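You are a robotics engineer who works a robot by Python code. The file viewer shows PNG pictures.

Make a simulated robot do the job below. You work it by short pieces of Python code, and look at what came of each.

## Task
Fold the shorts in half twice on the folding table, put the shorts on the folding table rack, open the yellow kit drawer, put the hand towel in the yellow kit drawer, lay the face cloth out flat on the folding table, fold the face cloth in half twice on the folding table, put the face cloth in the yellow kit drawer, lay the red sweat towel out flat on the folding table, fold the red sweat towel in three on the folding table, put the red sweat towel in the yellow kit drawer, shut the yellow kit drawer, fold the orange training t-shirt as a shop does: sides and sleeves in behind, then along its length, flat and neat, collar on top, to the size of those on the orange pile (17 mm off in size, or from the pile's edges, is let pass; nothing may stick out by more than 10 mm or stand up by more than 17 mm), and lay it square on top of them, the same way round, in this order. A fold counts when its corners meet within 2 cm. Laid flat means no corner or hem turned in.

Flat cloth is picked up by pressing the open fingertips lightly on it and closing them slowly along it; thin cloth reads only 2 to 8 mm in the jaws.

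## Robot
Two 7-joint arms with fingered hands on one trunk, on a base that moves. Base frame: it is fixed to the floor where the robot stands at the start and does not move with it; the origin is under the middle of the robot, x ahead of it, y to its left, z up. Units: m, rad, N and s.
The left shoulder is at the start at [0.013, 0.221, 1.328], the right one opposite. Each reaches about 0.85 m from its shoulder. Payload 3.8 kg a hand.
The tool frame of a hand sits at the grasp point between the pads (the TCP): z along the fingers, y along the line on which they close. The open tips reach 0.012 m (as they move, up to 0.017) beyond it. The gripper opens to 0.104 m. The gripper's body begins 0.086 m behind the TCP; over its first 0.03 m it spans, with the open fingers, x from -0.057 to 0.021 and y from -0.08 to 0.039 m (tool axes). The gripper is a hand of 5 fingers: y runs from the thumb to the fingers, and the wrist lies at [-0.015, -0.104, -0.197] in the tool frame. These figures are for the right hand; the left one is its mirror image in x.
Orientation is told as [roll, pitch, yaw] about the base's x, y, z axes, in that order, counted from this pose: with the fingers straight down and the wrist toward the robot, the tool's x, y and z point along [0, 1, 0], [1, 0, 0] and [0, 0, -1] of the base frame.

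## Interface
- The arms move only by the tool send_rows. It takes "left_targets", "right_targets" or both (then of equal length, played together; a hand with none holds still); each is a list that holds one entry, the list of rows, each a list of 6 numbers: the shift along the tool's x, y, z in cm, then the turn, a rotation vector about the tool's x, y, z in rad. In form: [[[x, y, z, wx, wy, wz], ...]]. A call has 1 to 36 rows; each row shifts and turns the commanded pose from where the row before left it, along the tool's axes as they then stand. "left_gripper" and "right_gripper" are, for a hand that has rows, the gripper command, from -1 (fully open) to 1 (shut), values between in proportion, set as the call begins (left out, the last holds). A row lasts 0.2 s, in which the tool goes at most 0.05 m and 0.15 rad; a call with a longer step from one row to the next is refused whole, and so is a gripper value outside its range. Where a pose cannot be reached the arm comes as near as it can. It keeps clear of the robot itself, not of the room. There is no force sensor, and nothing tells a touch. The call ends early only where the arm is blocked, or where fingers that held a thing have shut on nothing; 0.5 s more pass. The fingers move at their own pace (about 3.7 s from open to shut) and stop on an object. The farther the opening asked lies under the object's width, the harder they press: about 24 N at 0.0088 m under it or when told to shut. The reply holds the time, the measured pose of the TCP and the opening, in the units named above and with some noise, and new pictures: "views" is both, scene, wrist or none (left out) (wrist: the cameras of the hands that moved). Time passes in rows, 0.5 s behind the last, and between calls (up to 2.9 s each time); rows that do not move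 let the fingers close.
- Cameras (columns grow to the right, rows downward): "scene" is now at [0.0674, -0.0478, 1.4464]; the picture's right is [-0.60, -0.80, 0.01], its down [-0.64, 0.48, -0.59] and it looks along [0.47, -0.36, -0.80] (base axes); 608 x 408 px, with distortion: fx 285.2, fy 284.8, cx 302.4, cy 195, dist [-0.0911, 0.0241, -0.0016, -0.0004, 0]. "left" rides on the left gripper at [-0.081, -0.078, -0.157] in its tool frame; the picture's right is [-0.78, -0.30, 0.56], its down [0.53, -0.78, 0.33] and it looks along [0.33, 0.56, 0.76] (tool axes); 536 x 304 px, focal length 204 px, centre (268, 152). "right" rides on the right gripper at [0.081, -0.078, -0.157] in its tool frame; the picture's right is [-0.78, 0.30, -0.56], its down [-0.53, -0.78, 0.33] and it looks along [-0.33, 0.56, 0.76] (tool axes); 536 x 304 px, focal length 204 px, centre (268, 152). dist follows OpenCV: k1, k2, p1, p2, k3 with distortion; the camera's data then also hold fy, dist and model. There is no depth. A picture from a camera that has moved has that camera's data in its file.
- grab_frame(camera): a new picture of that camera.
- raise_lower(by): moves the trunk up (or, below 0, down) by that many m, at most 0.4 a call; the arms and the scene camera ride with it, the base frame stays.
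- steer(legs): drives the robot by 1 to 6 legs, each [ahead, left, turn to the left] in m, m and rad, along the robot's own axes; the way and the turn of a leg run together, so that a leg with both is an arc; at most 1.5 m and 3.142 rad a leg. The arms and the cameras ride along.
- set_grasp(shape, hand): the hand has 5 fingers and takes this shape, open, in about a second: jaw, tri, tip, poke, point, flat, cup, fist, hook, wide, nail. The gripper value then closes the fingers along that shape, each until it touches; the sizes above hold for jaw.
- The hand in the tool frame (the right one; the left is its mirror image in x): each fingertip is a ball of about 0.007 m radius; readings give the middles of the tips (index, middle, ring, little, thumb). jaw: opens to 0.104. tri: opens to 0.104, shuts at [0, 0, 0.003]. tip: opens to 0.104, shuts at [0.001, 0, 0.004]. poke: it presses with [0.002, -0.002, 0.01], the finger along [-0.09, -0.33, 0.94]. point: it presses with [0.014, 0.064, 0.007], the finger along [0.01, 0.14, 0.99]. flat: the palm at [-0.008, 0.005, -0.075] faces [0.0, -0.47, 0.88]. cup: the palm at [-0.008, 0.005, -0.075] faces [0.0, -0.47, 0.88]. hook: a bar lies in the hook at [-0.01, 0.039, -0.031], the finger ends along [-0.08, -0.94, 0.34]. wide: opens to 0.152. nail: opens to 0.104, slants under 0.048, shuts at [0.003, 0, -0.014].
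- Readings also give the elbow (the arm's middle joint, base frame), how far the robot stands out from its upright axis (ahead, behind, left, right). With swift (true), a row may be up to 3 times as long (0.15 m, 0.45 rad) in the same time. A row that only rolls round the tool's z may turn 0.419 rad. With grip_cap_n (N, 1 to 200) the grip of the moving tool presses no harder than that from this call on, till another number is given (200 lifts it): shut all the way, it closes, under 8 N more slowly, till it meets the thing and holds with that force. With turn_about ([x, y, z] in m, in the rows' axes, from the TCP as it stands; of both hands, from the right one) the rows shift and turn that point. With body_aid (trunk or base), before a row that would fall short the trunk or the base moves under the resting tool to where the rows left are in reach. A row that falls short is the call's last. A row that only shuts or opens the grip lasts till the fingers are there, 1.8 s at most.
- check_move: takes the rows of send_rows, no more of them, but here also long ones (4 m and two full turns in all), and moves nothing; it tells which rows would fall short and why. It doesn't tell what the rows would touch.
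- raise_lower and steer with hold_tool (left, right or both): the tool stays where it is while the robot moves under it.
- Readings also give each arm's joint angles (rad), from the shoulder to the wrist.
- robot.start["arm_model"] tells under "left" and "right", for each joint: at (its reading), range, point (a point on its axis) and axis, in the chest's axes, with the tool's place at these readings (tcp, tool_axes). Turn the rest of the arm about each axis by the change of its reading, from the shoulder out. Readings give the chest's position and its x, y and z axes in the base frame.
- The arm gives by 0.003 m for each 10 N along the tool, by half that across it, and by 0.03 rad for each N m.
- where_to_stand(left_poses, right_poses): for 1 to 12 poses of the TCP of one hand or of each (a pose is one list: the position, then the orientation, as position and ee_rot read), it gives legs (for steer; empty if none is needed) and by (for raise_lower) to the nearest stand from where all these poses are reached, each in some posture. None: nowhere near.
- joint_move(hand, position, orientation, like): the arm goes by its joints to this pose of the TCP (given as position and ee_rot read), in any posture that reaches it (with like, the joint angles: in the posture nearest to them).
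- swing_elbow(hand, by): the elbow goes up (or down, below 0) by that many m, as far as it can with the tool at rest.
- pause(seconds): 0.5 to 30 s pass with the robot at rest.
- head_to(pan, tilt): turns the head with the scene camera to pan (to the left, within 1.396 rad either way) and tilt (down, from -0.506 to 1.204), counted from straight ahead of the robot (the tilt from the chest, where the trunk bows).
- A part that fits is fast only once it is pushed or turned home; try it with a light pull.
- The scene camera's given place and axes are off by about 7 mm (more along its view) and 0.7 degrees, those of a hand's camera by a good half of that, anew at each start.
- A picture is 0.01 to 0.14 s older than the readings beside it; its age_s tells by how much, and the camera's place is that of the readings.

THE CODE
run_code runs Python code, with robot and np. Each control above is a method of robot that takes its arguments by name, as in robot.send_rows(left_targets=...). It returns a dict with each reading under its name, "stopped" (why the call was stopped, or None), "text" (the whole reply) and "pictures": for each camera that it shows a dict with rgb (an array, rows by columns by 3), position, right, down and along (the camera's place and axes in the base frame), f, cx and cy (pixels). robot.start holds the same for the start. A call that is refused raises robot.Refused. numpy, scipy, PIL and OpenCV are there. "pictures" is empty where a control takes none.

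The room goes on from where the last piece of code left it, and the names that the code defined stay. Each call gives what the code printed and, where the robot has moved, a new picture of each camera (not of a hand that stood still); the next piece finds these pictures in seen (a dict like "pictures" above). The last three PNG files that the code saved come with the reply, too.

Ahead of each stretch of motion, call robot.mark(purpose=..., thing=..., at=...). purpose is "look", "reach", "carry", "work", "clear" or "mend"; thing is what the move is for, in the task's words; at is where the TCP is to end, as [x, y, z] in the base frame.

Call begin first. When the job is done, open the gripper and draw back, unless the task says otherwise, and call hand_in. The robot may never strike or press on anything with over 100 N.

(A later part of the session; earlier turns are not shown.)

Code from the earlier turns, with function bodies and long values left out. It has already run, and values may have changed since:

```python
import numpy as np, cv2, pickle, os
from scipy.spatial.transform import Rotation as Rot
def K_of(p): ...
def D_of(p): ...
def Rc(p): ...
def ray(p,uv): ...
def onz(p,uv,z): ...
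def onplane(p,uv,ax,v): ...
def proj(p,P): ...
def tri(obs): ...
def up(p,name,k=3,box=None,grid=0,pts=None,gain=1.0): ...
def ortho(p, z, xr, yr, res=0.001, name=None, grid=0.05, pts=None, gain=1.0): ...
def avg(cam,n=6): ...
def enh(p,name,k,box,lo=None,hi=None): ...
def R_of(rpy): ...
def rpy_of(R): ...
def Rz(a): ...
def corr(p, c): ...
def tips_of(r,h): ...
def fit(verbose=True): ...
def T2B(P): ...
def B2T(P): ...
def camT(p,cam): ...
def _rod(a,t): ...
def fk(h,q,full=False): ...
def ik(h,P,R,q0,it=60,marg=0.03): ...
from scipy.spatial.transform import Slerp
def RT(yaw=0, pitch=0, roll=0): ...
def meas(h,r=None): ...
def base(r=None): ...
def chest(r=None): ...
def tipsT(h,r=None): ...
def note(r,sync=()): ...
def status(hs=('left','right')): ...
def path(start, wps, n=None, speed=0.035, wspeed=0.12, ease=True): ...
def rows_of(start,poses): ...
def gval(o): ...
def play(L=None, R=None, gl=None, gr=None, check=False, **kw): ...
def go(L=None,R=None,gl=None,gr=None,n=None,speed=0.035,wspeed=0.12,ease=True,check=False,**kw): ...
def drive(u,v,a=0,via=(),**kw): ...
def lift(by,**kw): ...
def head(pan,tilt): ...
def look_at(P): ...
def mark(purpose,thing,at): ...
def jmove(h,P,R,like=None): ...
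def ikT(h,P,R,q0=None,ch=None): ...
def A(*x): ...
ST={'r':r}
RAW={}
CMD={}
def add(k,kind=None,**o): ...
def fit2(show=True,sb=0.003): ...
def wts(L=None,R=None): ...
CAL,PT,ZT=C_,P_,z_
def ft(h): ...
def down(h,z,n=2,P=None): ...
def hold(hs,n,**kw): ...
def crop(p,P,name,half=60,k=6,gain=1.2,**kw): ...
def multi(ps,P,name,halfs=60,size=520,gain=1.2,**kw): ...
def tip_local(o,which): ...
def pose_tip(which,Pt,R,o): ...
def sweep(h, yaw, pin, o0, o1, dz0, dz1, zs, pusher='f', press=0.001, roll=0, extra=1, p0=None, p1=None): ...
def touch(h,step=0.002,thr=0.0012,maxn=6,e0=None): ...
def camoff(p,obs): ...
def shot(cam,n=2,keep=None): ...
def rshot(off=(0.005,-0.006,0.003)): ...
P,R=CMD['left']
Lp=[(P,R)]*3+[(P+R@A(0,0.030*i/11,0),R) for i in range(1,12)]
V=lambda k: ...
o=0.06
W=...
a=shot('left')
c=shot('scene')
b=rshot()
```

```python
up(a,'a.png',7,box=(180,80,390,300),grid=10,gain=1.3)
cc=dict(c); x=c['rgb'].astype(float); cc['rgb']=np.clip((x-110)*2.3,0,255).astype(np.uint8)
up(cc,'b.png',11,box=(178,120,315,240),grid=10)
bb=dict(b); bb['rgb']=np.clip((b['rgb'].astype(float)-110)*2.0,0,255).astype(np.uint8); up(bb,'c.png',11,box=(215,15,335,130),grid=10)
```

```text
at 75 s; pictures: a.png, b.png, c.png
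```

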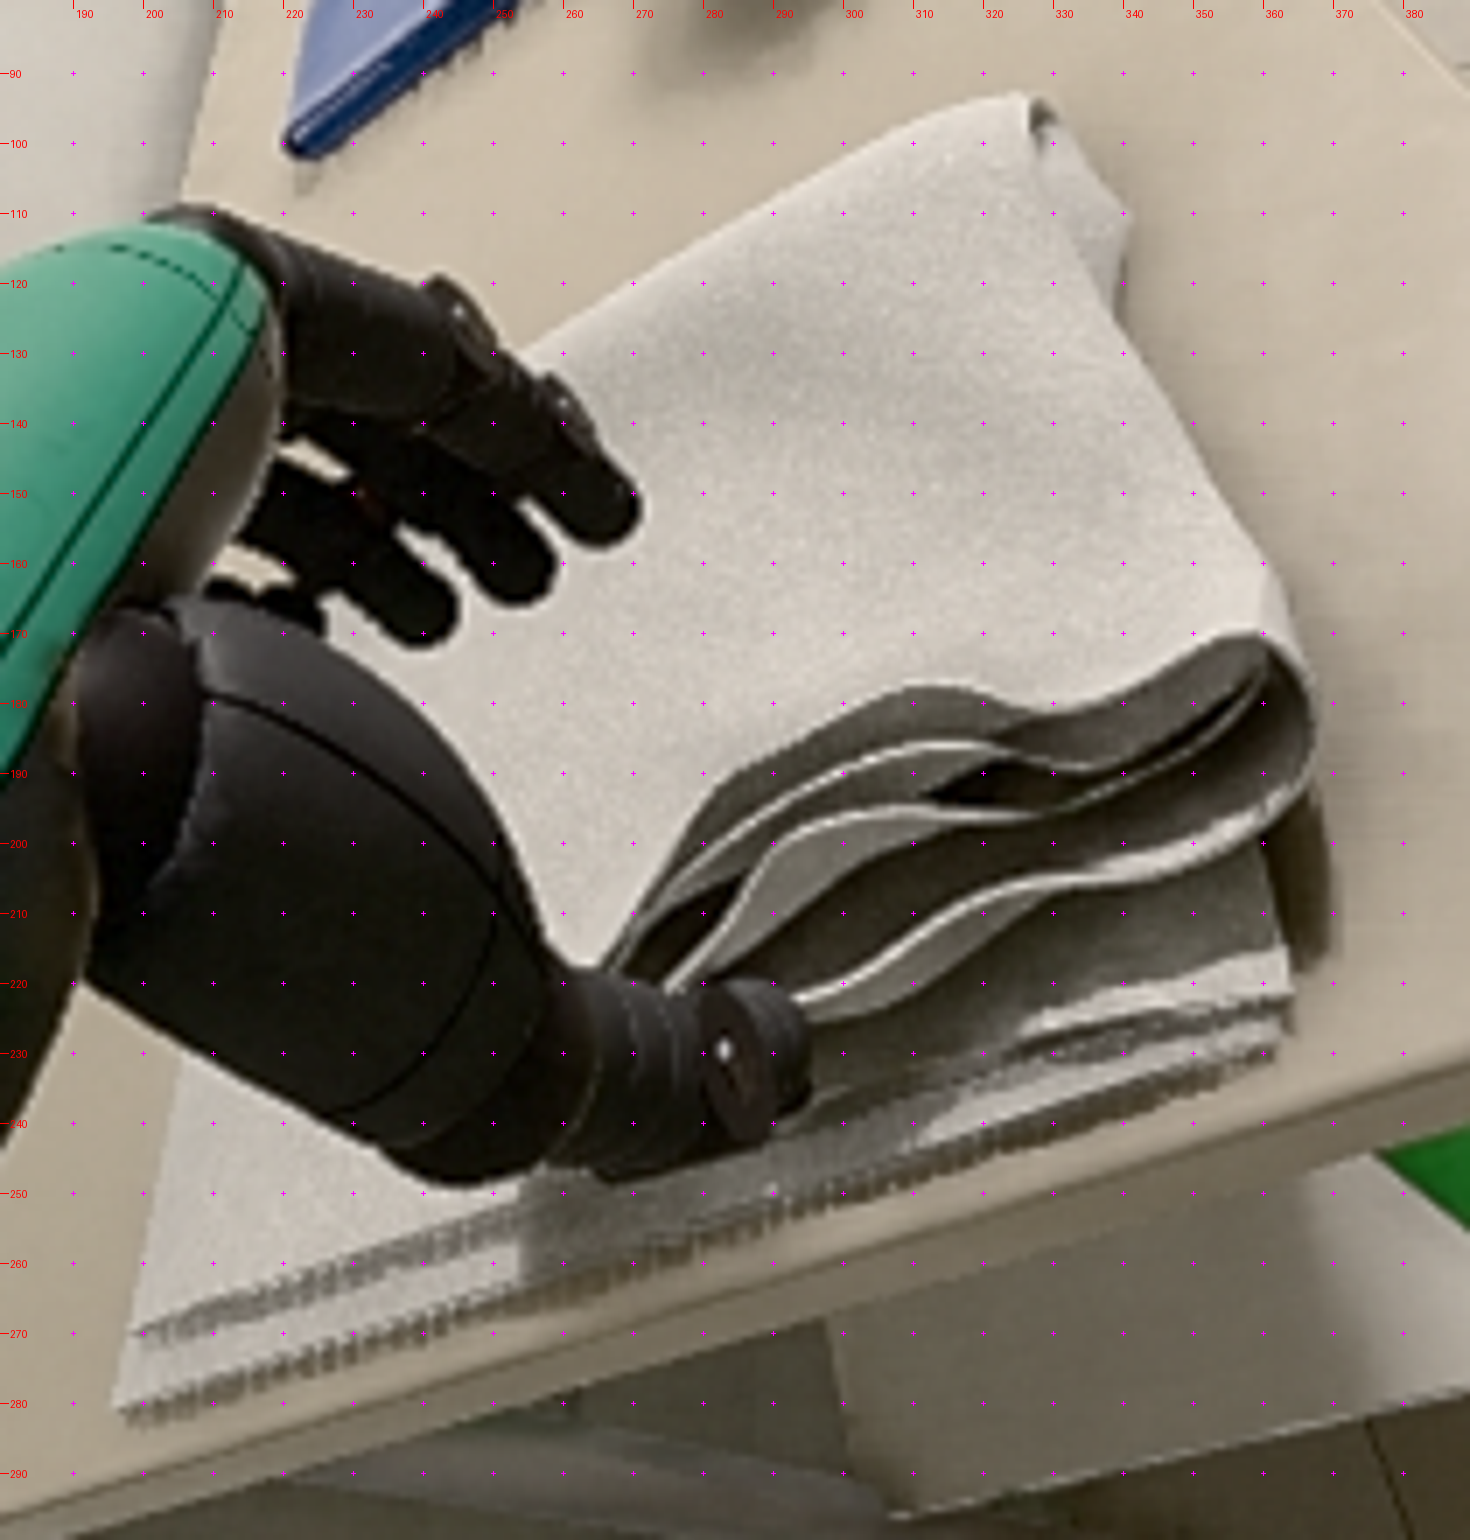

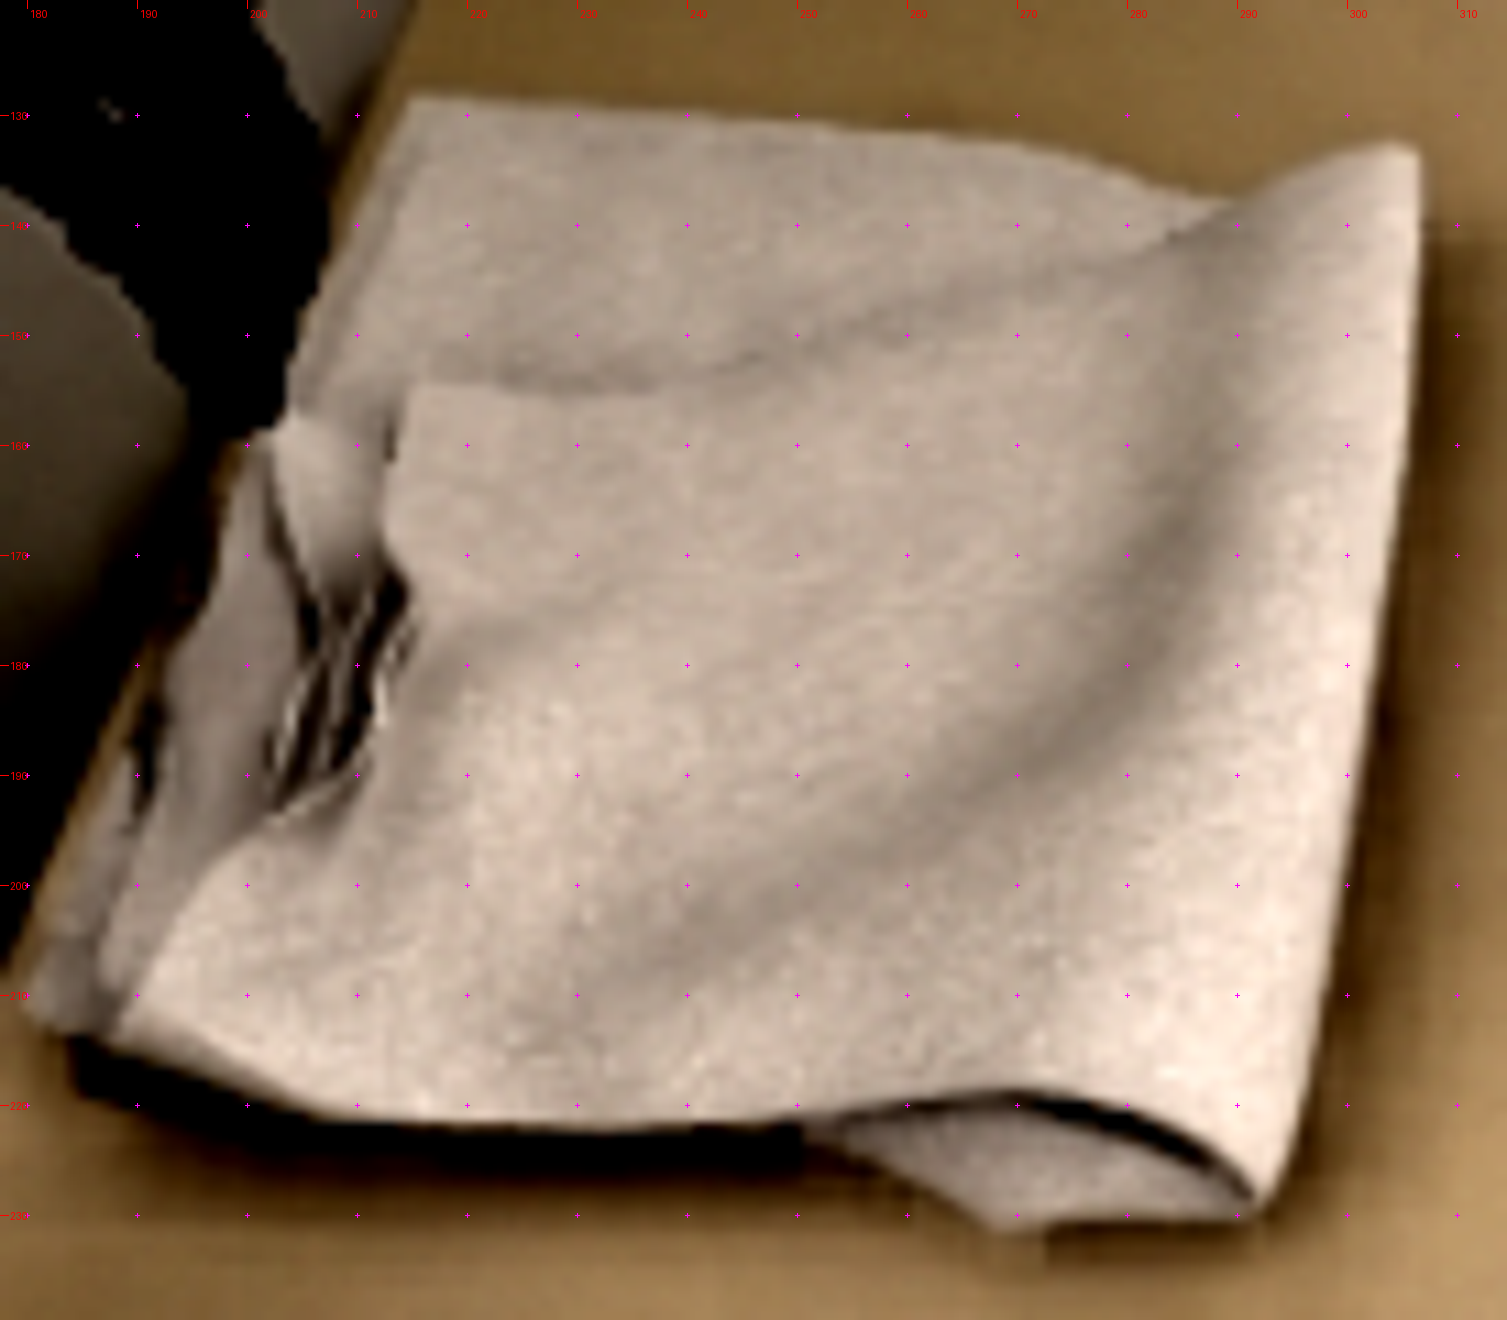

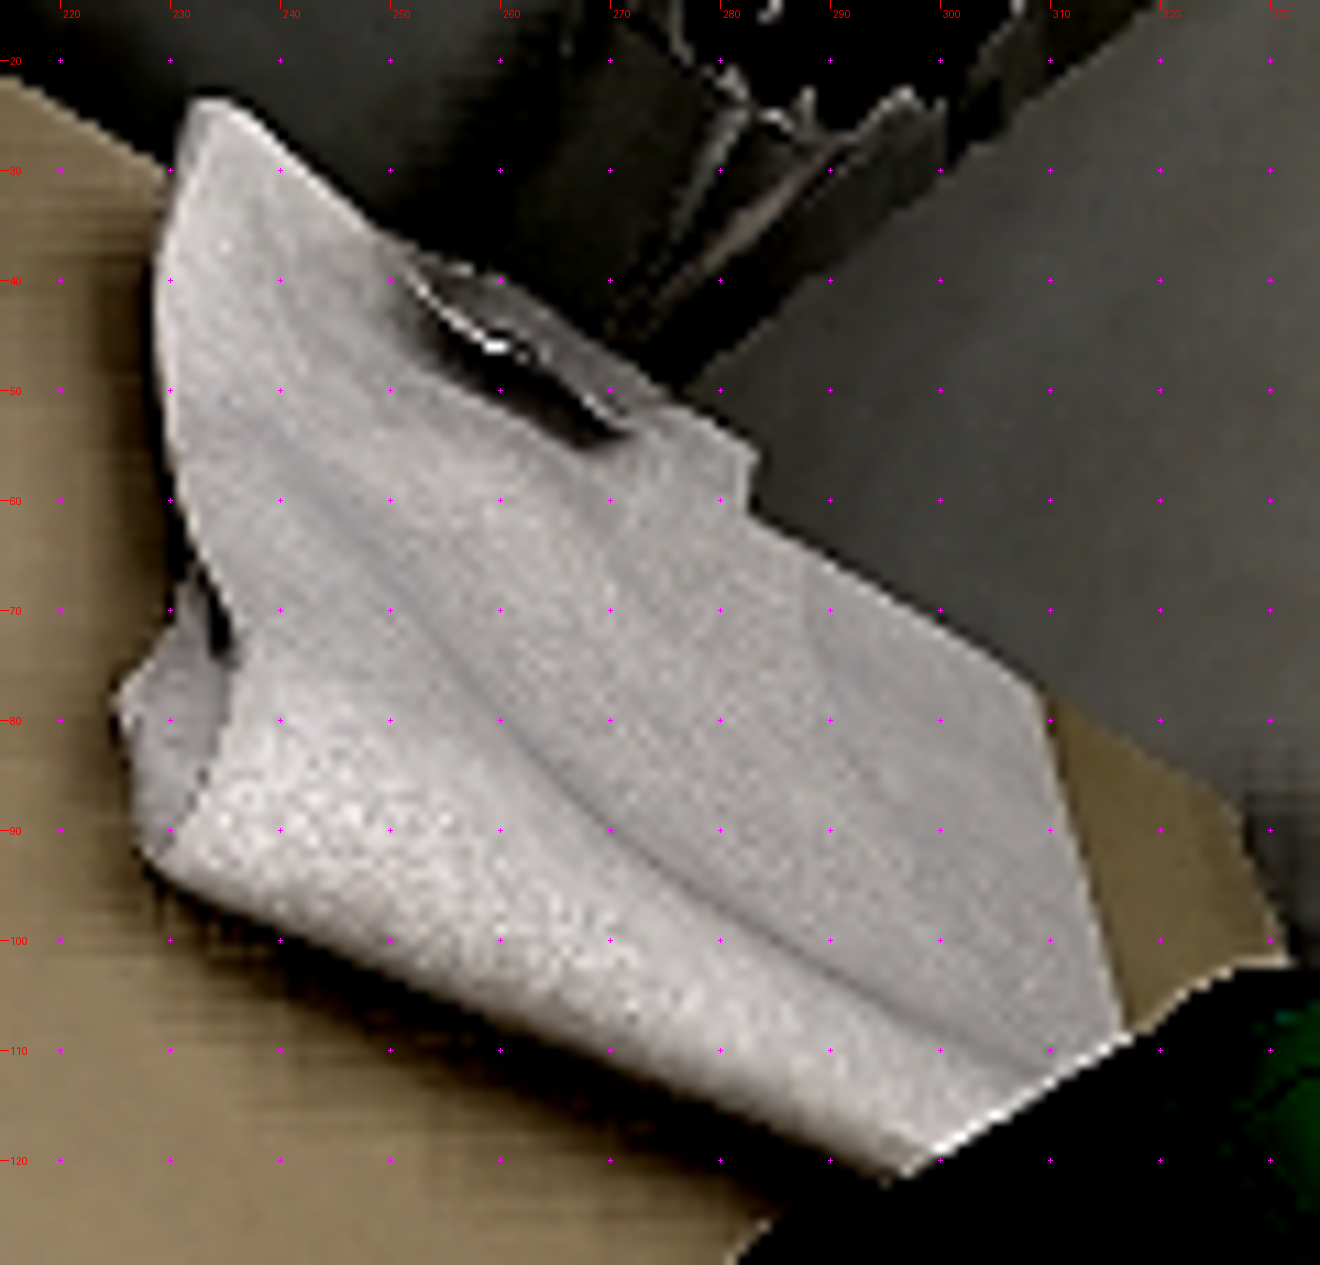

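```python
print('left off',camoff(a,[((0,0,0.86),(494,196.5)),((0.495,0,0.86),(159.5,303)),((0.123,-0.534,0.863),(286,47))][:1]))
print('right off',camoff(b,[((0,0,0.86),(189.5,7.5)),((0.495,0,0.86),(327,88.5))]))
print('top far',tri([(c,(215.3,154.3)),(b,(287.7,66))]))
print('inner far',tri([(c,(204,157)),(b,(283.5,55.5))]))
print('waist near top',tri([(c,(190,211)),(b,(234.5,23.3)),(a,(359.5,170.5))]))
print('waist near fold',tri([(c,(187,212)),(b,(231.5,25)),(a,(367,185))]))
print('hem far bottom',onz(a,(195.5,280.5),0.862),'top',onz(a,(198,269.5),0.867),'near bottom',onz(a,(363,228),0.862),'top',onz(a,(364,221),0.867))
print('crotch',tri([(c,(267,231.5)),(b,(224.7,79)),(a,(341.5,110.5))]))
print('fold far',onz(c,(304.5,132.5),0.885),onz(c,(304.5,132.5),0.895))
```

```text
left off (array([-0.0007,  0.003 , -0.0008]), array([0., 0.]))
right off (array([ 0.0049,  0.0123, -0.0084]), array([ 0.3, -0.3, -0.5,  0.4]))
top far (array([ 0.2658, -0.0508,  0.8844]), [array([ 0.2, -1.2]), array([-1. ,  0.1])])
inner far (array([ 0.2438, -0.0333,  0.8955]), [array([ 0.2, -1.4]), array([-1.1,  0.2])])
waist near top (array([ 0.0826, -0.0519,  0.9058]), [array([-1. , -1.2]), array([-0.4,  1.2]), array([ 0.9, -1.2])])
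waist near fold (array([ 0.0843, -0.0407,  0.8948]), [array([-1.8,  0.5]), array([0.6, 1.2]), array([-0.5, -1.8])])
hem far bottom [ 0.394  -0.0163  0.862 ] top [ 0.3849 -0.0298  0.867 ] near bottom [ 0.1112 -0.0117  0.862 ] top [ 0.1064 -0.0164  0.867 ]
crotch (array([ 0.0708, -0.1935,  0.8645]), [array([ 0.8, -0.8]), array([-0.4, -0.5]), array([0.7, 0.5])])
fold far [ 0.3475 -0.252   0.885 ] [ 0.3338 -0.2525  0.895 ]
at 75 s; pictures: none, as the robot has not moved
```

```python
b=shot('right',keep='R4'); a=shot('left',keep='L4'); c=shot('scene',keep='s4')
d,e=camoff(b,[((0,0,0.86),(189.5,7.5)),((0.495,0,0.86),(327,88.5))]); b2=dict(b,position=b['position']+d); print(d)
print('top far',tri([(c,(215.3,154.3)),(b2,(287.7,66))]))
print('inner far',tri([(c,(204,157)),(b2,(283.5,55.5))]))
print('waist near top',tri([(c,(190,211)),(b2,(234.5,23.3)),(a,(359.5,170.5))]))
print('waist near fold',tri([(c,(187,212)),(b2,(231.5,25)),(a,(367,185))]))
print('crotch',tri([(c,(267,231.5)),(b2,(224.7,79)),(a,(341.5,110.5))]))
kp=[B2T(PT[k]) for k in PT]
up(b,'a.png',3,grid=20,pts=kp,gain=1.3); up(a,'b.png',3,grid=20,pts=kp,gain=1.3)
```

```text
[ 0.0099  0.0067 -0.0056]
top far (array([ 0.2634, -0.0509,  0.8834]), [array([ 0. , -0.2]), array([-0.2,  0. ])])
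inner far (array([ 0.2424, -0.0329,  0.8938]), [array([ 0.1, -0.4]), array([-0.3,  0. ])])
waist near top (array([ 0.083 , -0.0523,  0.9041]), [array([-0.5, -0.8]), array([-0.2,  0.7]), array([ 0.9, -0.6])])
waist near fold (array([ 0.0848, -0.041 ,  0.8932]), [array([-1.2,  0.9]), array([0.7, 0.8]), array([-0.5, -1.2])])
crotch (array([ 0.0706, -0.1933,  0.8649]), [array([ 0.7, -0.8]), array([-0.3, -0.3]), array([0.8, 0.4])])
at 75 s; pictures: a.png, b.png
```

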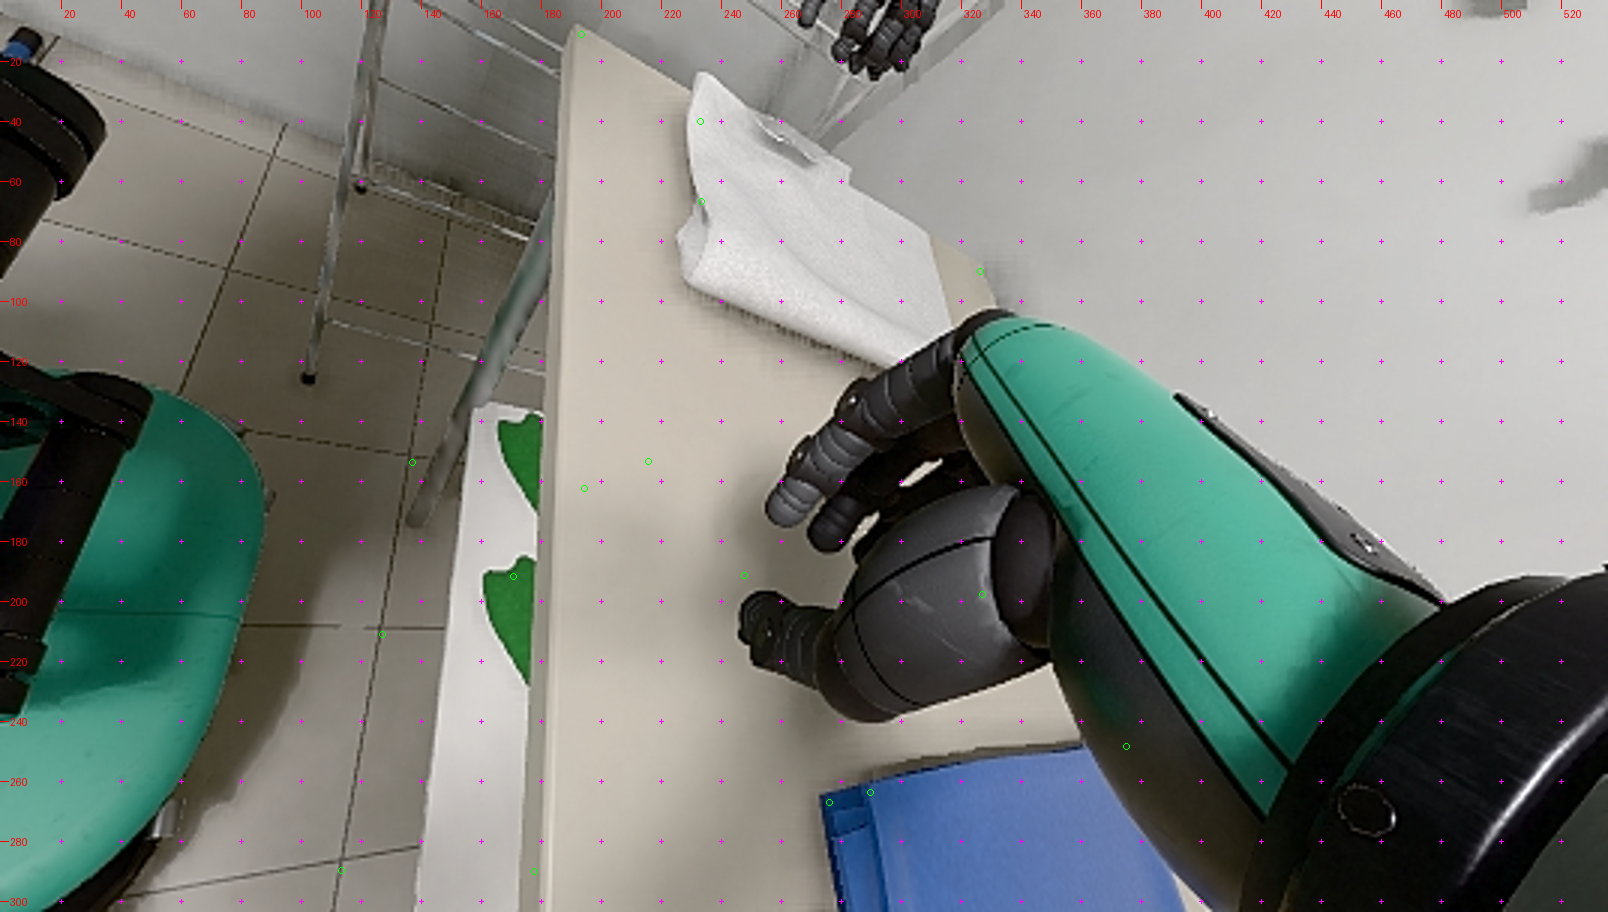

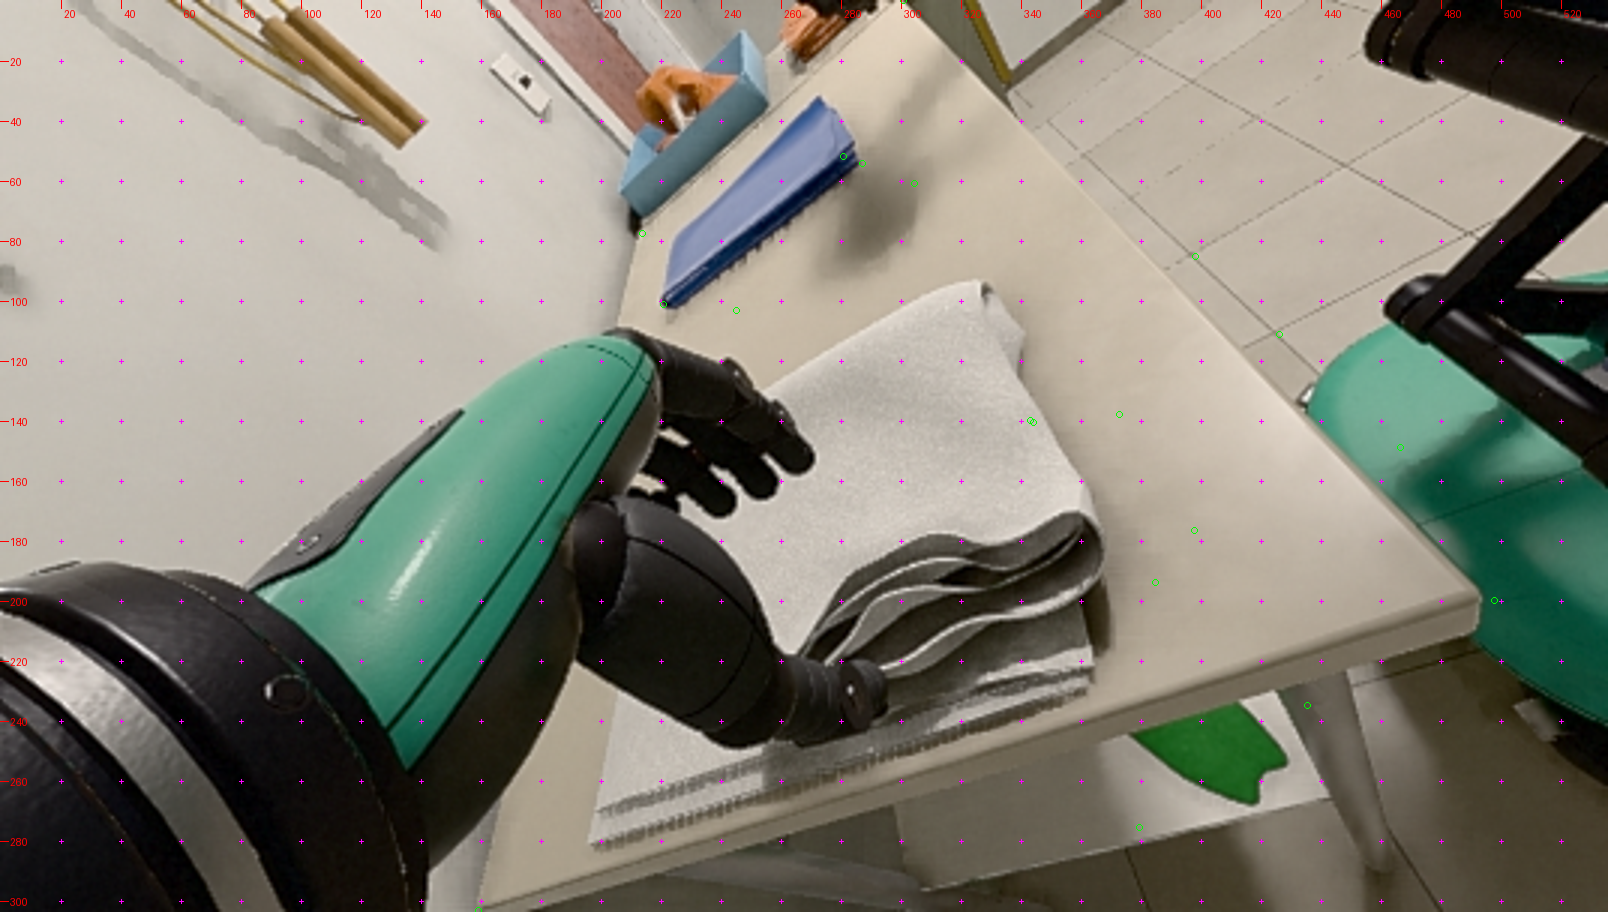

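```python
mark('mend','shorts',[0.165,-0.063,0.885])
o=0.056; Rg=RT(-90,45)
W=[pose_tip('t',(0.16,0.005,0.905),RT(-90,36),o),pose_tip('t',(0.163,-0.025,0.881),Rg,o),pose_tip('t',(0.163,-0.064,0.880),Rg,o)]
t=go(L=W,check=True)
if 'every row' in t:
    go(L=W,gl=gval(o),speed=0.018); status(['left']); ft('left'); print(tipsT('left'))
    a=shot('left'); c=shot('scene'); b=rshot((0.01,0.0067,-0.0056))
    multi([a,b,c],A(0.17,-0.07,0.885),'a.png',[90,50,55],size=520)
```

```text
check: every row is in reach
left fingertips at the last pose, as now bent (base frame): [[0.568, -0.009, 0.932], [0.585, -0.005, 0.931], [0.6, 0.0, 0.934], [0.615, 0.009, 0.944], [0.564, 0.049, 0.876]]
t 76.9 base [-0.3669 -0.2765 -0.0085] chest [-0.3619 -0.2771  1.1753] trunk [-0.248, 0.209] out [0.59, 0.35, 0.47, 0.58]
  left [ 0.1635 -0.0858  0.9064] err [ 0.5235  1.8448 -0.8236] mm [ 0.005 -0.    -0.003] open 0.0568 q [0.864, 0.74, -0.684, 1.042, 2.386, -1.492, -1.649] elb [-0.1472  0.1252  1.0192]
left open 0.0568 tips [[-0.0061, 0.035, 0.0041], [0.0109, 0.0339, 0.0042], [0.0267, 0.0353, -0.0003], [0.0426, 0.0379, -0.0111], [-0.0003, -0.0357, 0.003]] lowest [0.9211 0.9203 0.9244 0.9339 0.8722]
[[ 0.1573 -0.1136  0.9281]
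 [ 0.1744 -0.1129  0.9273]
 [ 0.1902 -0.1108  0.9314]
 [ 0.2061 -0.1051  0.9409]
 [ 0.1633 -0.0626  0.8792]]
at 77 s; pictures: scene, left, a.png
```

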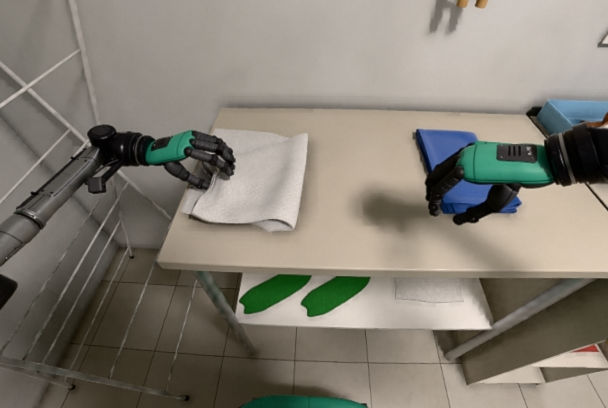

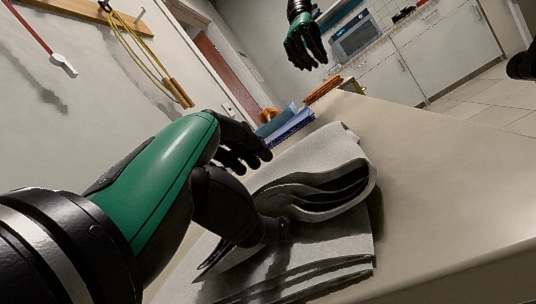

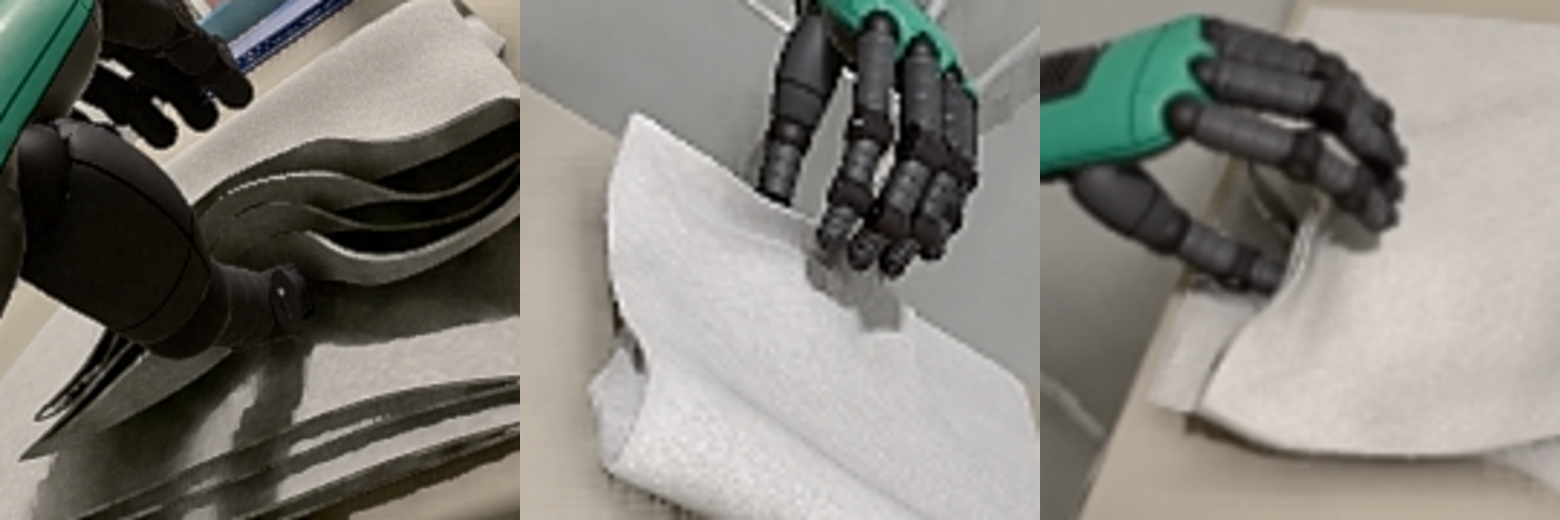

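```python
def close_on(h,which,o0,o1=0.006,extra=3,R1=None):
    # poses that keep the tip 'which' in place while the hand closes from o0 to o1
    P,R=CMD[h]; Pt=P+R@tip_local(o0,which); n=int(np.ceil((o0-o1)/0.0062))
    Rs=[R]*n if R1 is None else Slerp([0,1],Rot.from_matrix([R,R1]))(np.arange(1,n+1)/n).as_matrix()
    out=[pose_tip(which,Pt,Rs[i],o0+(o1-o0)*(i+1)/n) for i in range(n)]
    return out+[out[-1]]*extra
play(L=close_on('left','t',0.056),gl=1.0,grip_cap_n=10); ft('left')
P,R=CMD['left']
go(L=[(P+A(-0.004,0.026,0.0),RT(-90,52))],n=6); status(['left']); ft('left')
a=shot('left'); c=shot('scene'); b=rshot((0.01,0.0067,-0.0056))
multi([a,b,c],A(0.17,-0.07,0.885),'a.png',[110,50,65],size=520)
ortho(c,0.876,(0.03,0.42),(-0.32,0.04),res=0.0005,name='b.png',grid=0.02)
```

```text
left open 0.0 tips [[-0.0076, 0.0039, 0.0043], [0.0109, 0.0103, 0.0047], [0.0276, 0.0018, -0.0001], [0.043, 0.002, -0.0118], [0.0005, -0.0136, 0.0036]] lowest [0.8835 0.8878 0.8852 0.8937 0.8716]
t 81.2 base [-0.3669 -0.2765 -0.0085] chest [-0.3619 -0.2774  1.1753] trunk [-0.248, 0.209] out [0.58, 0.35, 0.5, 0.58]
  left [ 0.1593 -0.0433  0.8891] err [ 0.2794  0.704  -0.4459] mm [ 0.004 -0.    -0.002] open 0.0 q [0.881, 0.675, -0.634, 0.757, 2.435, -1.698, -1.785] elb [-0.1362  0.1111  1.0151]
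left open 0.0 tips [[-0.0058, 0.0051, 0.0045], [0.0125, 0.0067, 0.0052], [0.0273, 0.0016, 0.0021], [0.043, 0.002, -0.0118], [0.0002, -0.0117, 0.0045]] lowest [0.8833 0.8841 0.8821 0.891  0.8701]
at 81 s; pictures: scene, left, a.png, b.png
```

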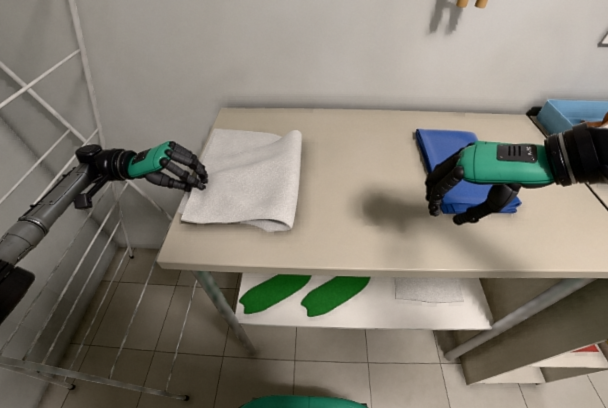

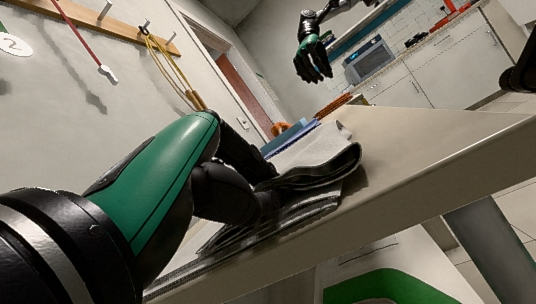

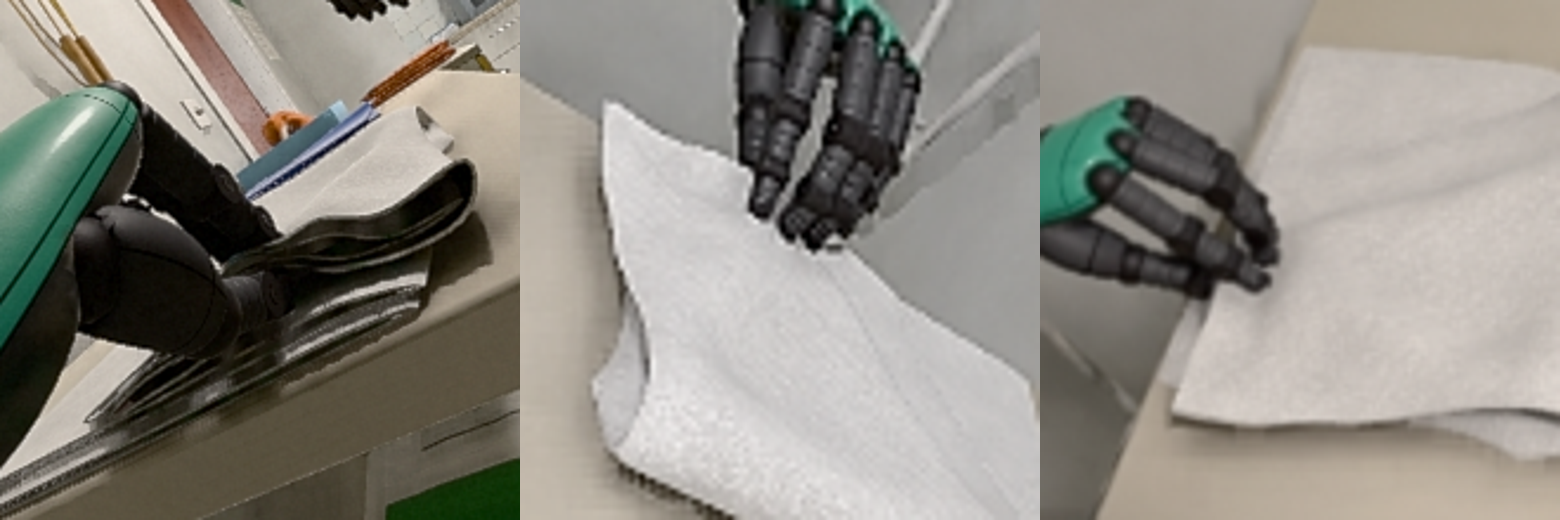

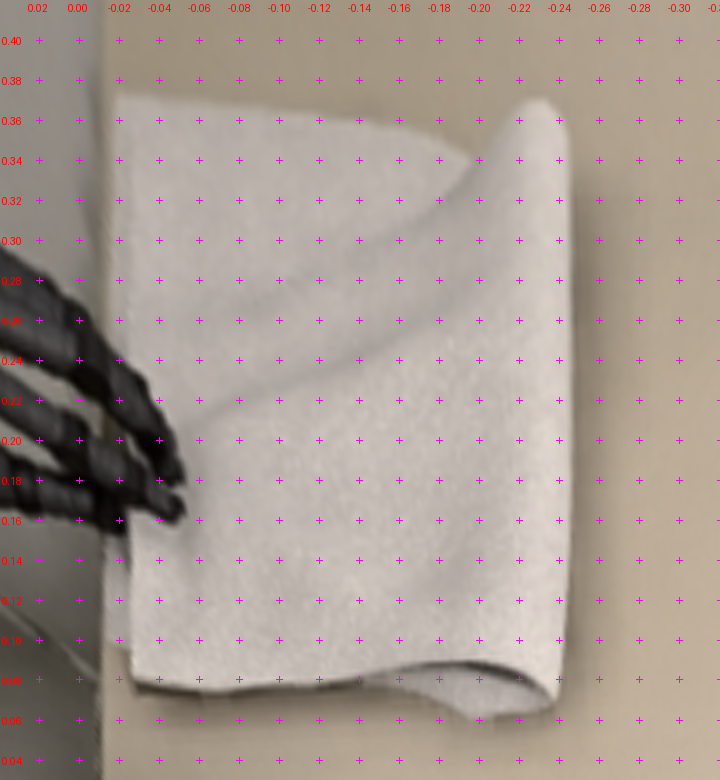

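```python
P,R=CMD['left']
go(L=[(P+A(0.003,0.010,0.003),R)],n=3,ease=False)
P,R=CMD['left']
Lp=[(P,R)]*2+[(P+R@A(0,0.012*i/5,0),R) for i in range(1,6)]
play(L=Lp,gl=gval(0.04)); ft('left')
o=0.04
W=[pose_tip('t',(0.162,0.008,0.882),RT(-90,46),o),pose_tip('t',(0.16,0.02,0.905),RT(-90,32),o),pose_tip('t',(0.15,0.005,0.945),RT(-90,15),o)]
go(L=W,speed=0.018); status(['left'])
a=shot('left'); c=shot('scene'); b=rshot((0.01,0.0067,-0.0056))
def con(p,lo=110,g=2.2):
    q=dict(p); q['rgb']=np.clip((p['rgb'].astype(float)-lo)*g,0,255).astype(np.uint8); return q
up(a,'a.png',5,box=(160,80,420,304),grid=10,gain=1.3); up(con(c),'b.png',9,box=(172,120,315,240),grid=10); up(con(b,110,2),'c.png',8,box=(215,15,335,130),grid=10)
```

```text
left open 0.0432 tips [[-0.0062, 0.027, 0.0034], [0.0109, 0.0273, 0.0038], [0.027, 0.0281, 0.0], [0.0426, 0.0296, -0.0126], [0.0, -0.0331, 0.0042]] lowest [0.9138 0.9137 0.9167 0.9257 0.8661]
t 87.1 base [-0.3669 -0.2765 -0.0085] chest [-0.3619 -0.2769  1.1759] trunk [-0.248, 0.209] out [0.58, 0.35, 0.52, 0.58]
  left [ 0.1512 -0.0203  0.9535] err [ 1.166   1.1028 -1.1617] mm [0.004 0.005 0.   ] open 0.0412 q [1.063, 0.967, -0.791, 1.328, 2.061, -1.504, -1.326] elb [-0.1585  0.1706  1.0819]
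at 87 s; pictures: scene, left, a.png, b.png, c.png
```

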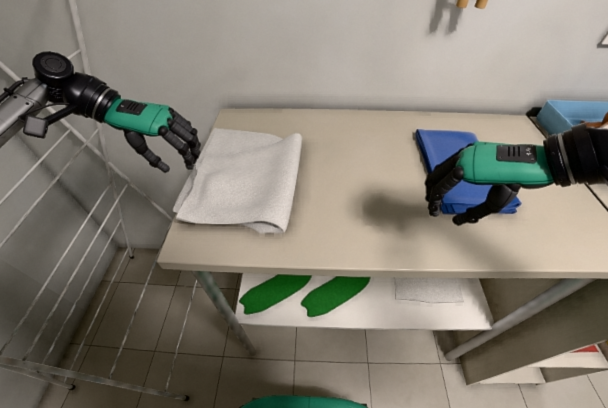

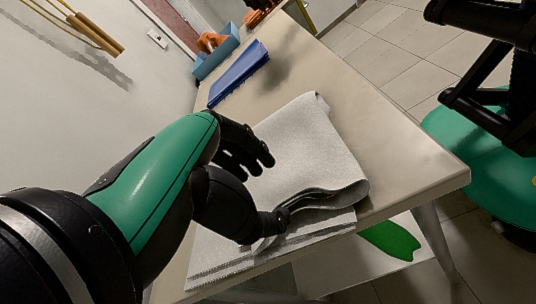

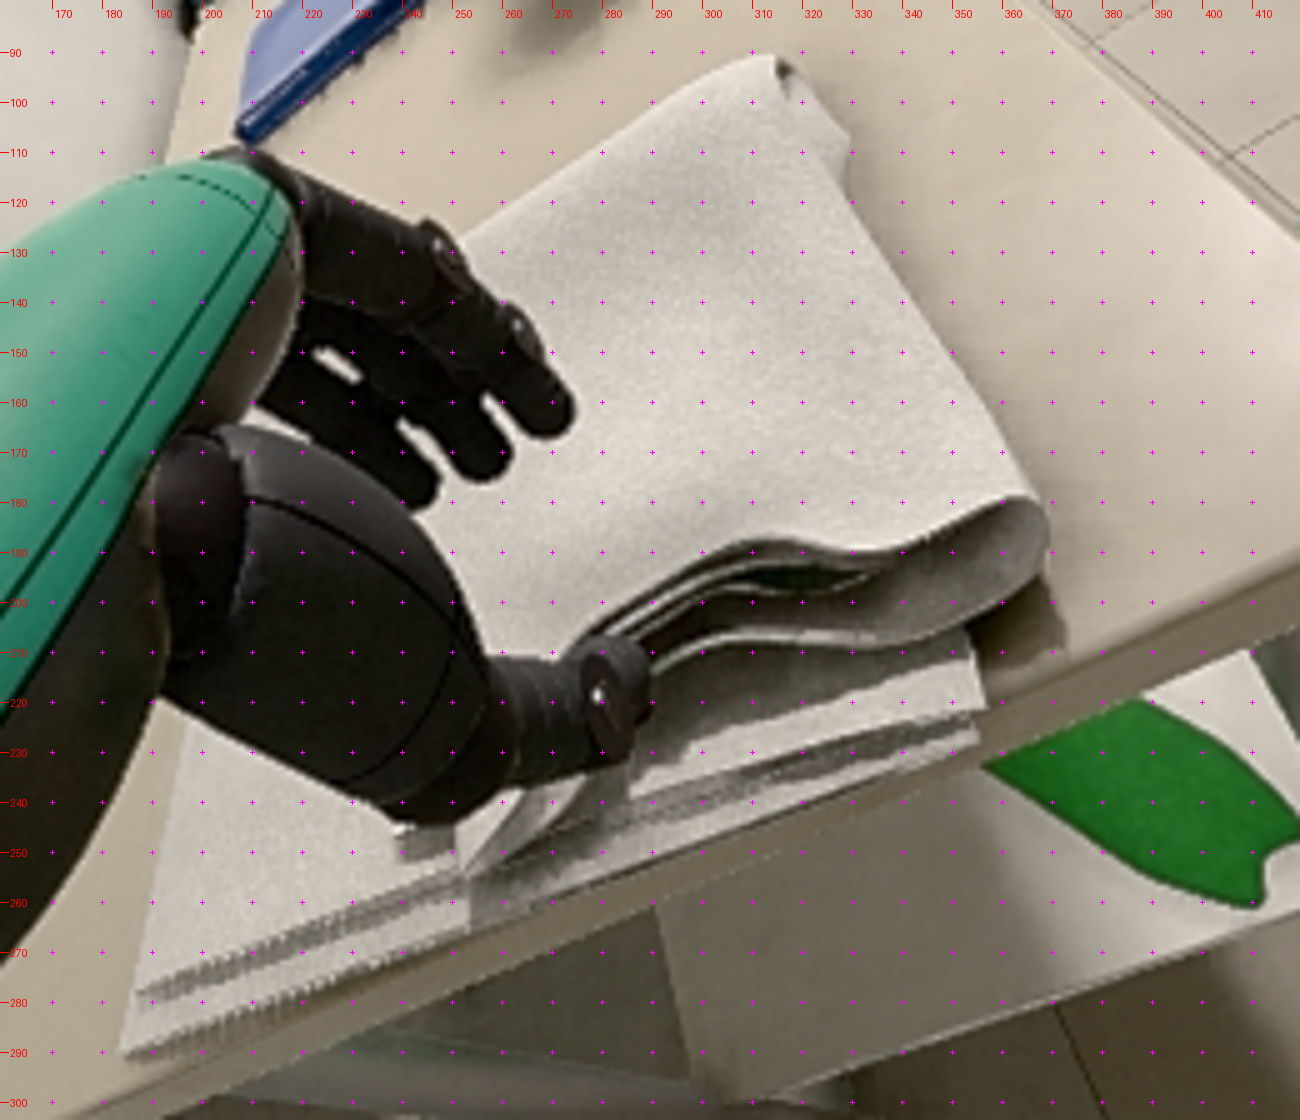

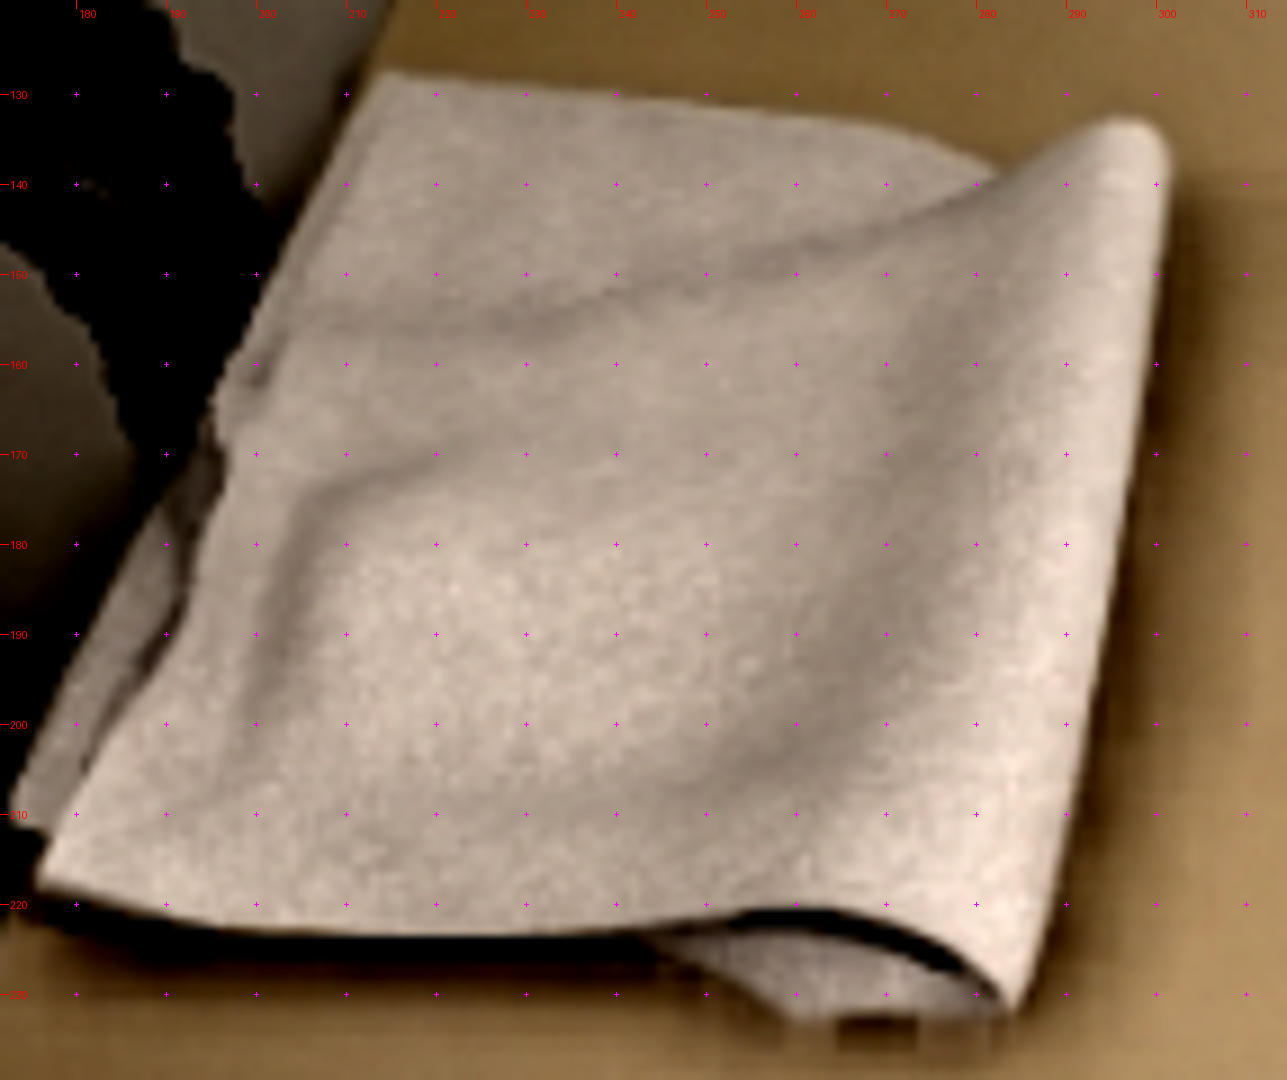

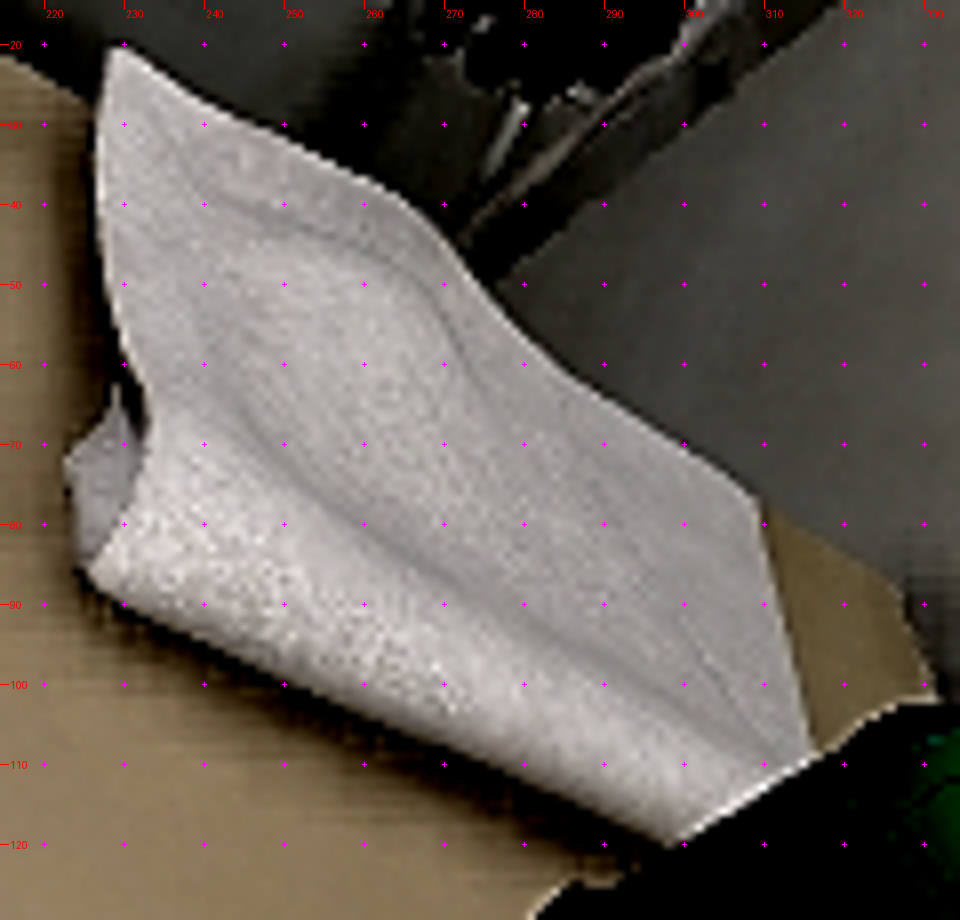

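```python
d,e=camoff(a,[((0,0,0.86),(471,169.5)),((0.495,0,0.86),(142,305)),((0.382,-0.5346,0.8785),(206.5,106))][::2]); print(d,e)
a2=dict(a,position=a['position']+A(-0.0007,0.003,-0.0008))
print('waist near',tri([(c,(175.7,217.5)),(b,(227.5,22)),(a2,(368,183))]))
print('hem far bottom',onz(a2,(183.5,289.5),0.862),'top',onz(a2,(186,277.5),0.867),'near bottom',onz(a2,(355.5,228),0.862),'top',onz(a2,(357,221),0.867))
print('scene hem far',onz(c,(213,127.7),0.866),'near',onz(c,(172.5,211),0.864))
print('crotch',tri([(c,(259.5,233)),(b,(222.5,72)),(a2,(329.8,106.5))]))
for z in(0.872,0.876,0.88): print(z,'inner far',onz(a2,(251.5,254.5),z),onz(c,(196,160),z),'top far',onz(a2,(239,246.5),z),onz(c,(203,155.5),z))
print('mid top',tri([(c,(192,186)),(a2,(311,187.5))]))
```

```text
[-0.0019  0.0008 -0.0013] [ 0.1 -0.2 -0.2  1. ]
waist near (array([ 0.0793, -0.0181,  0.8837]), [array([-0.8,  0.3]), array([-0. ,  0.4]), array([-1.2, -0.6])])
hem far bottom [ 0.3936 -0.0094  0.862 ] top [ 0.3842 -0.0226  0.867 ] near bottom [0.1133 0.0092 0.862 ] top [0.108  0.0055 0.867 ]
scene hem far [ 0.3905 -0.0081  0.866 ] near [0.1105 0.0047 0.864 ]
crotch (array([ 0.066 , -0.1778,  0.8648]), [array([-0.4, -0.5]), array([-0.7,  0.3]), array([-0.3, -0.2])])
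0.872 inner far [ 0.2448 -0.008   0.872 ] [ 0.255  -0.0041  0.872 ] top far [ 0.2656 -0.0259  0.872 ] [ 0.2711 -0.0163  0.872 ]
0.876 inner far [ 0.2415 -0.006   0.876 ] [ 0.2506 -0.0066  0.876 ] top far [ 0.262  -0.0235  0.876 ] [ 0.2665 -0.0187  0.876 ]
0.88 inner far [ 0.2382 -0.004   0.88  ] [ 0.2461 -0.0091  0.88  ] top far [ 0.2583 -0.0212  0.88  ] [ 0.2619 -0.0211  0.88  ]
mid top (array([ 0.1366, -0.037 ,  0.9019]), [array([-1.5,  3.1]), array([-6.1, -0.8])])
at 87 s; pictures: none, as the robot has not moved
```

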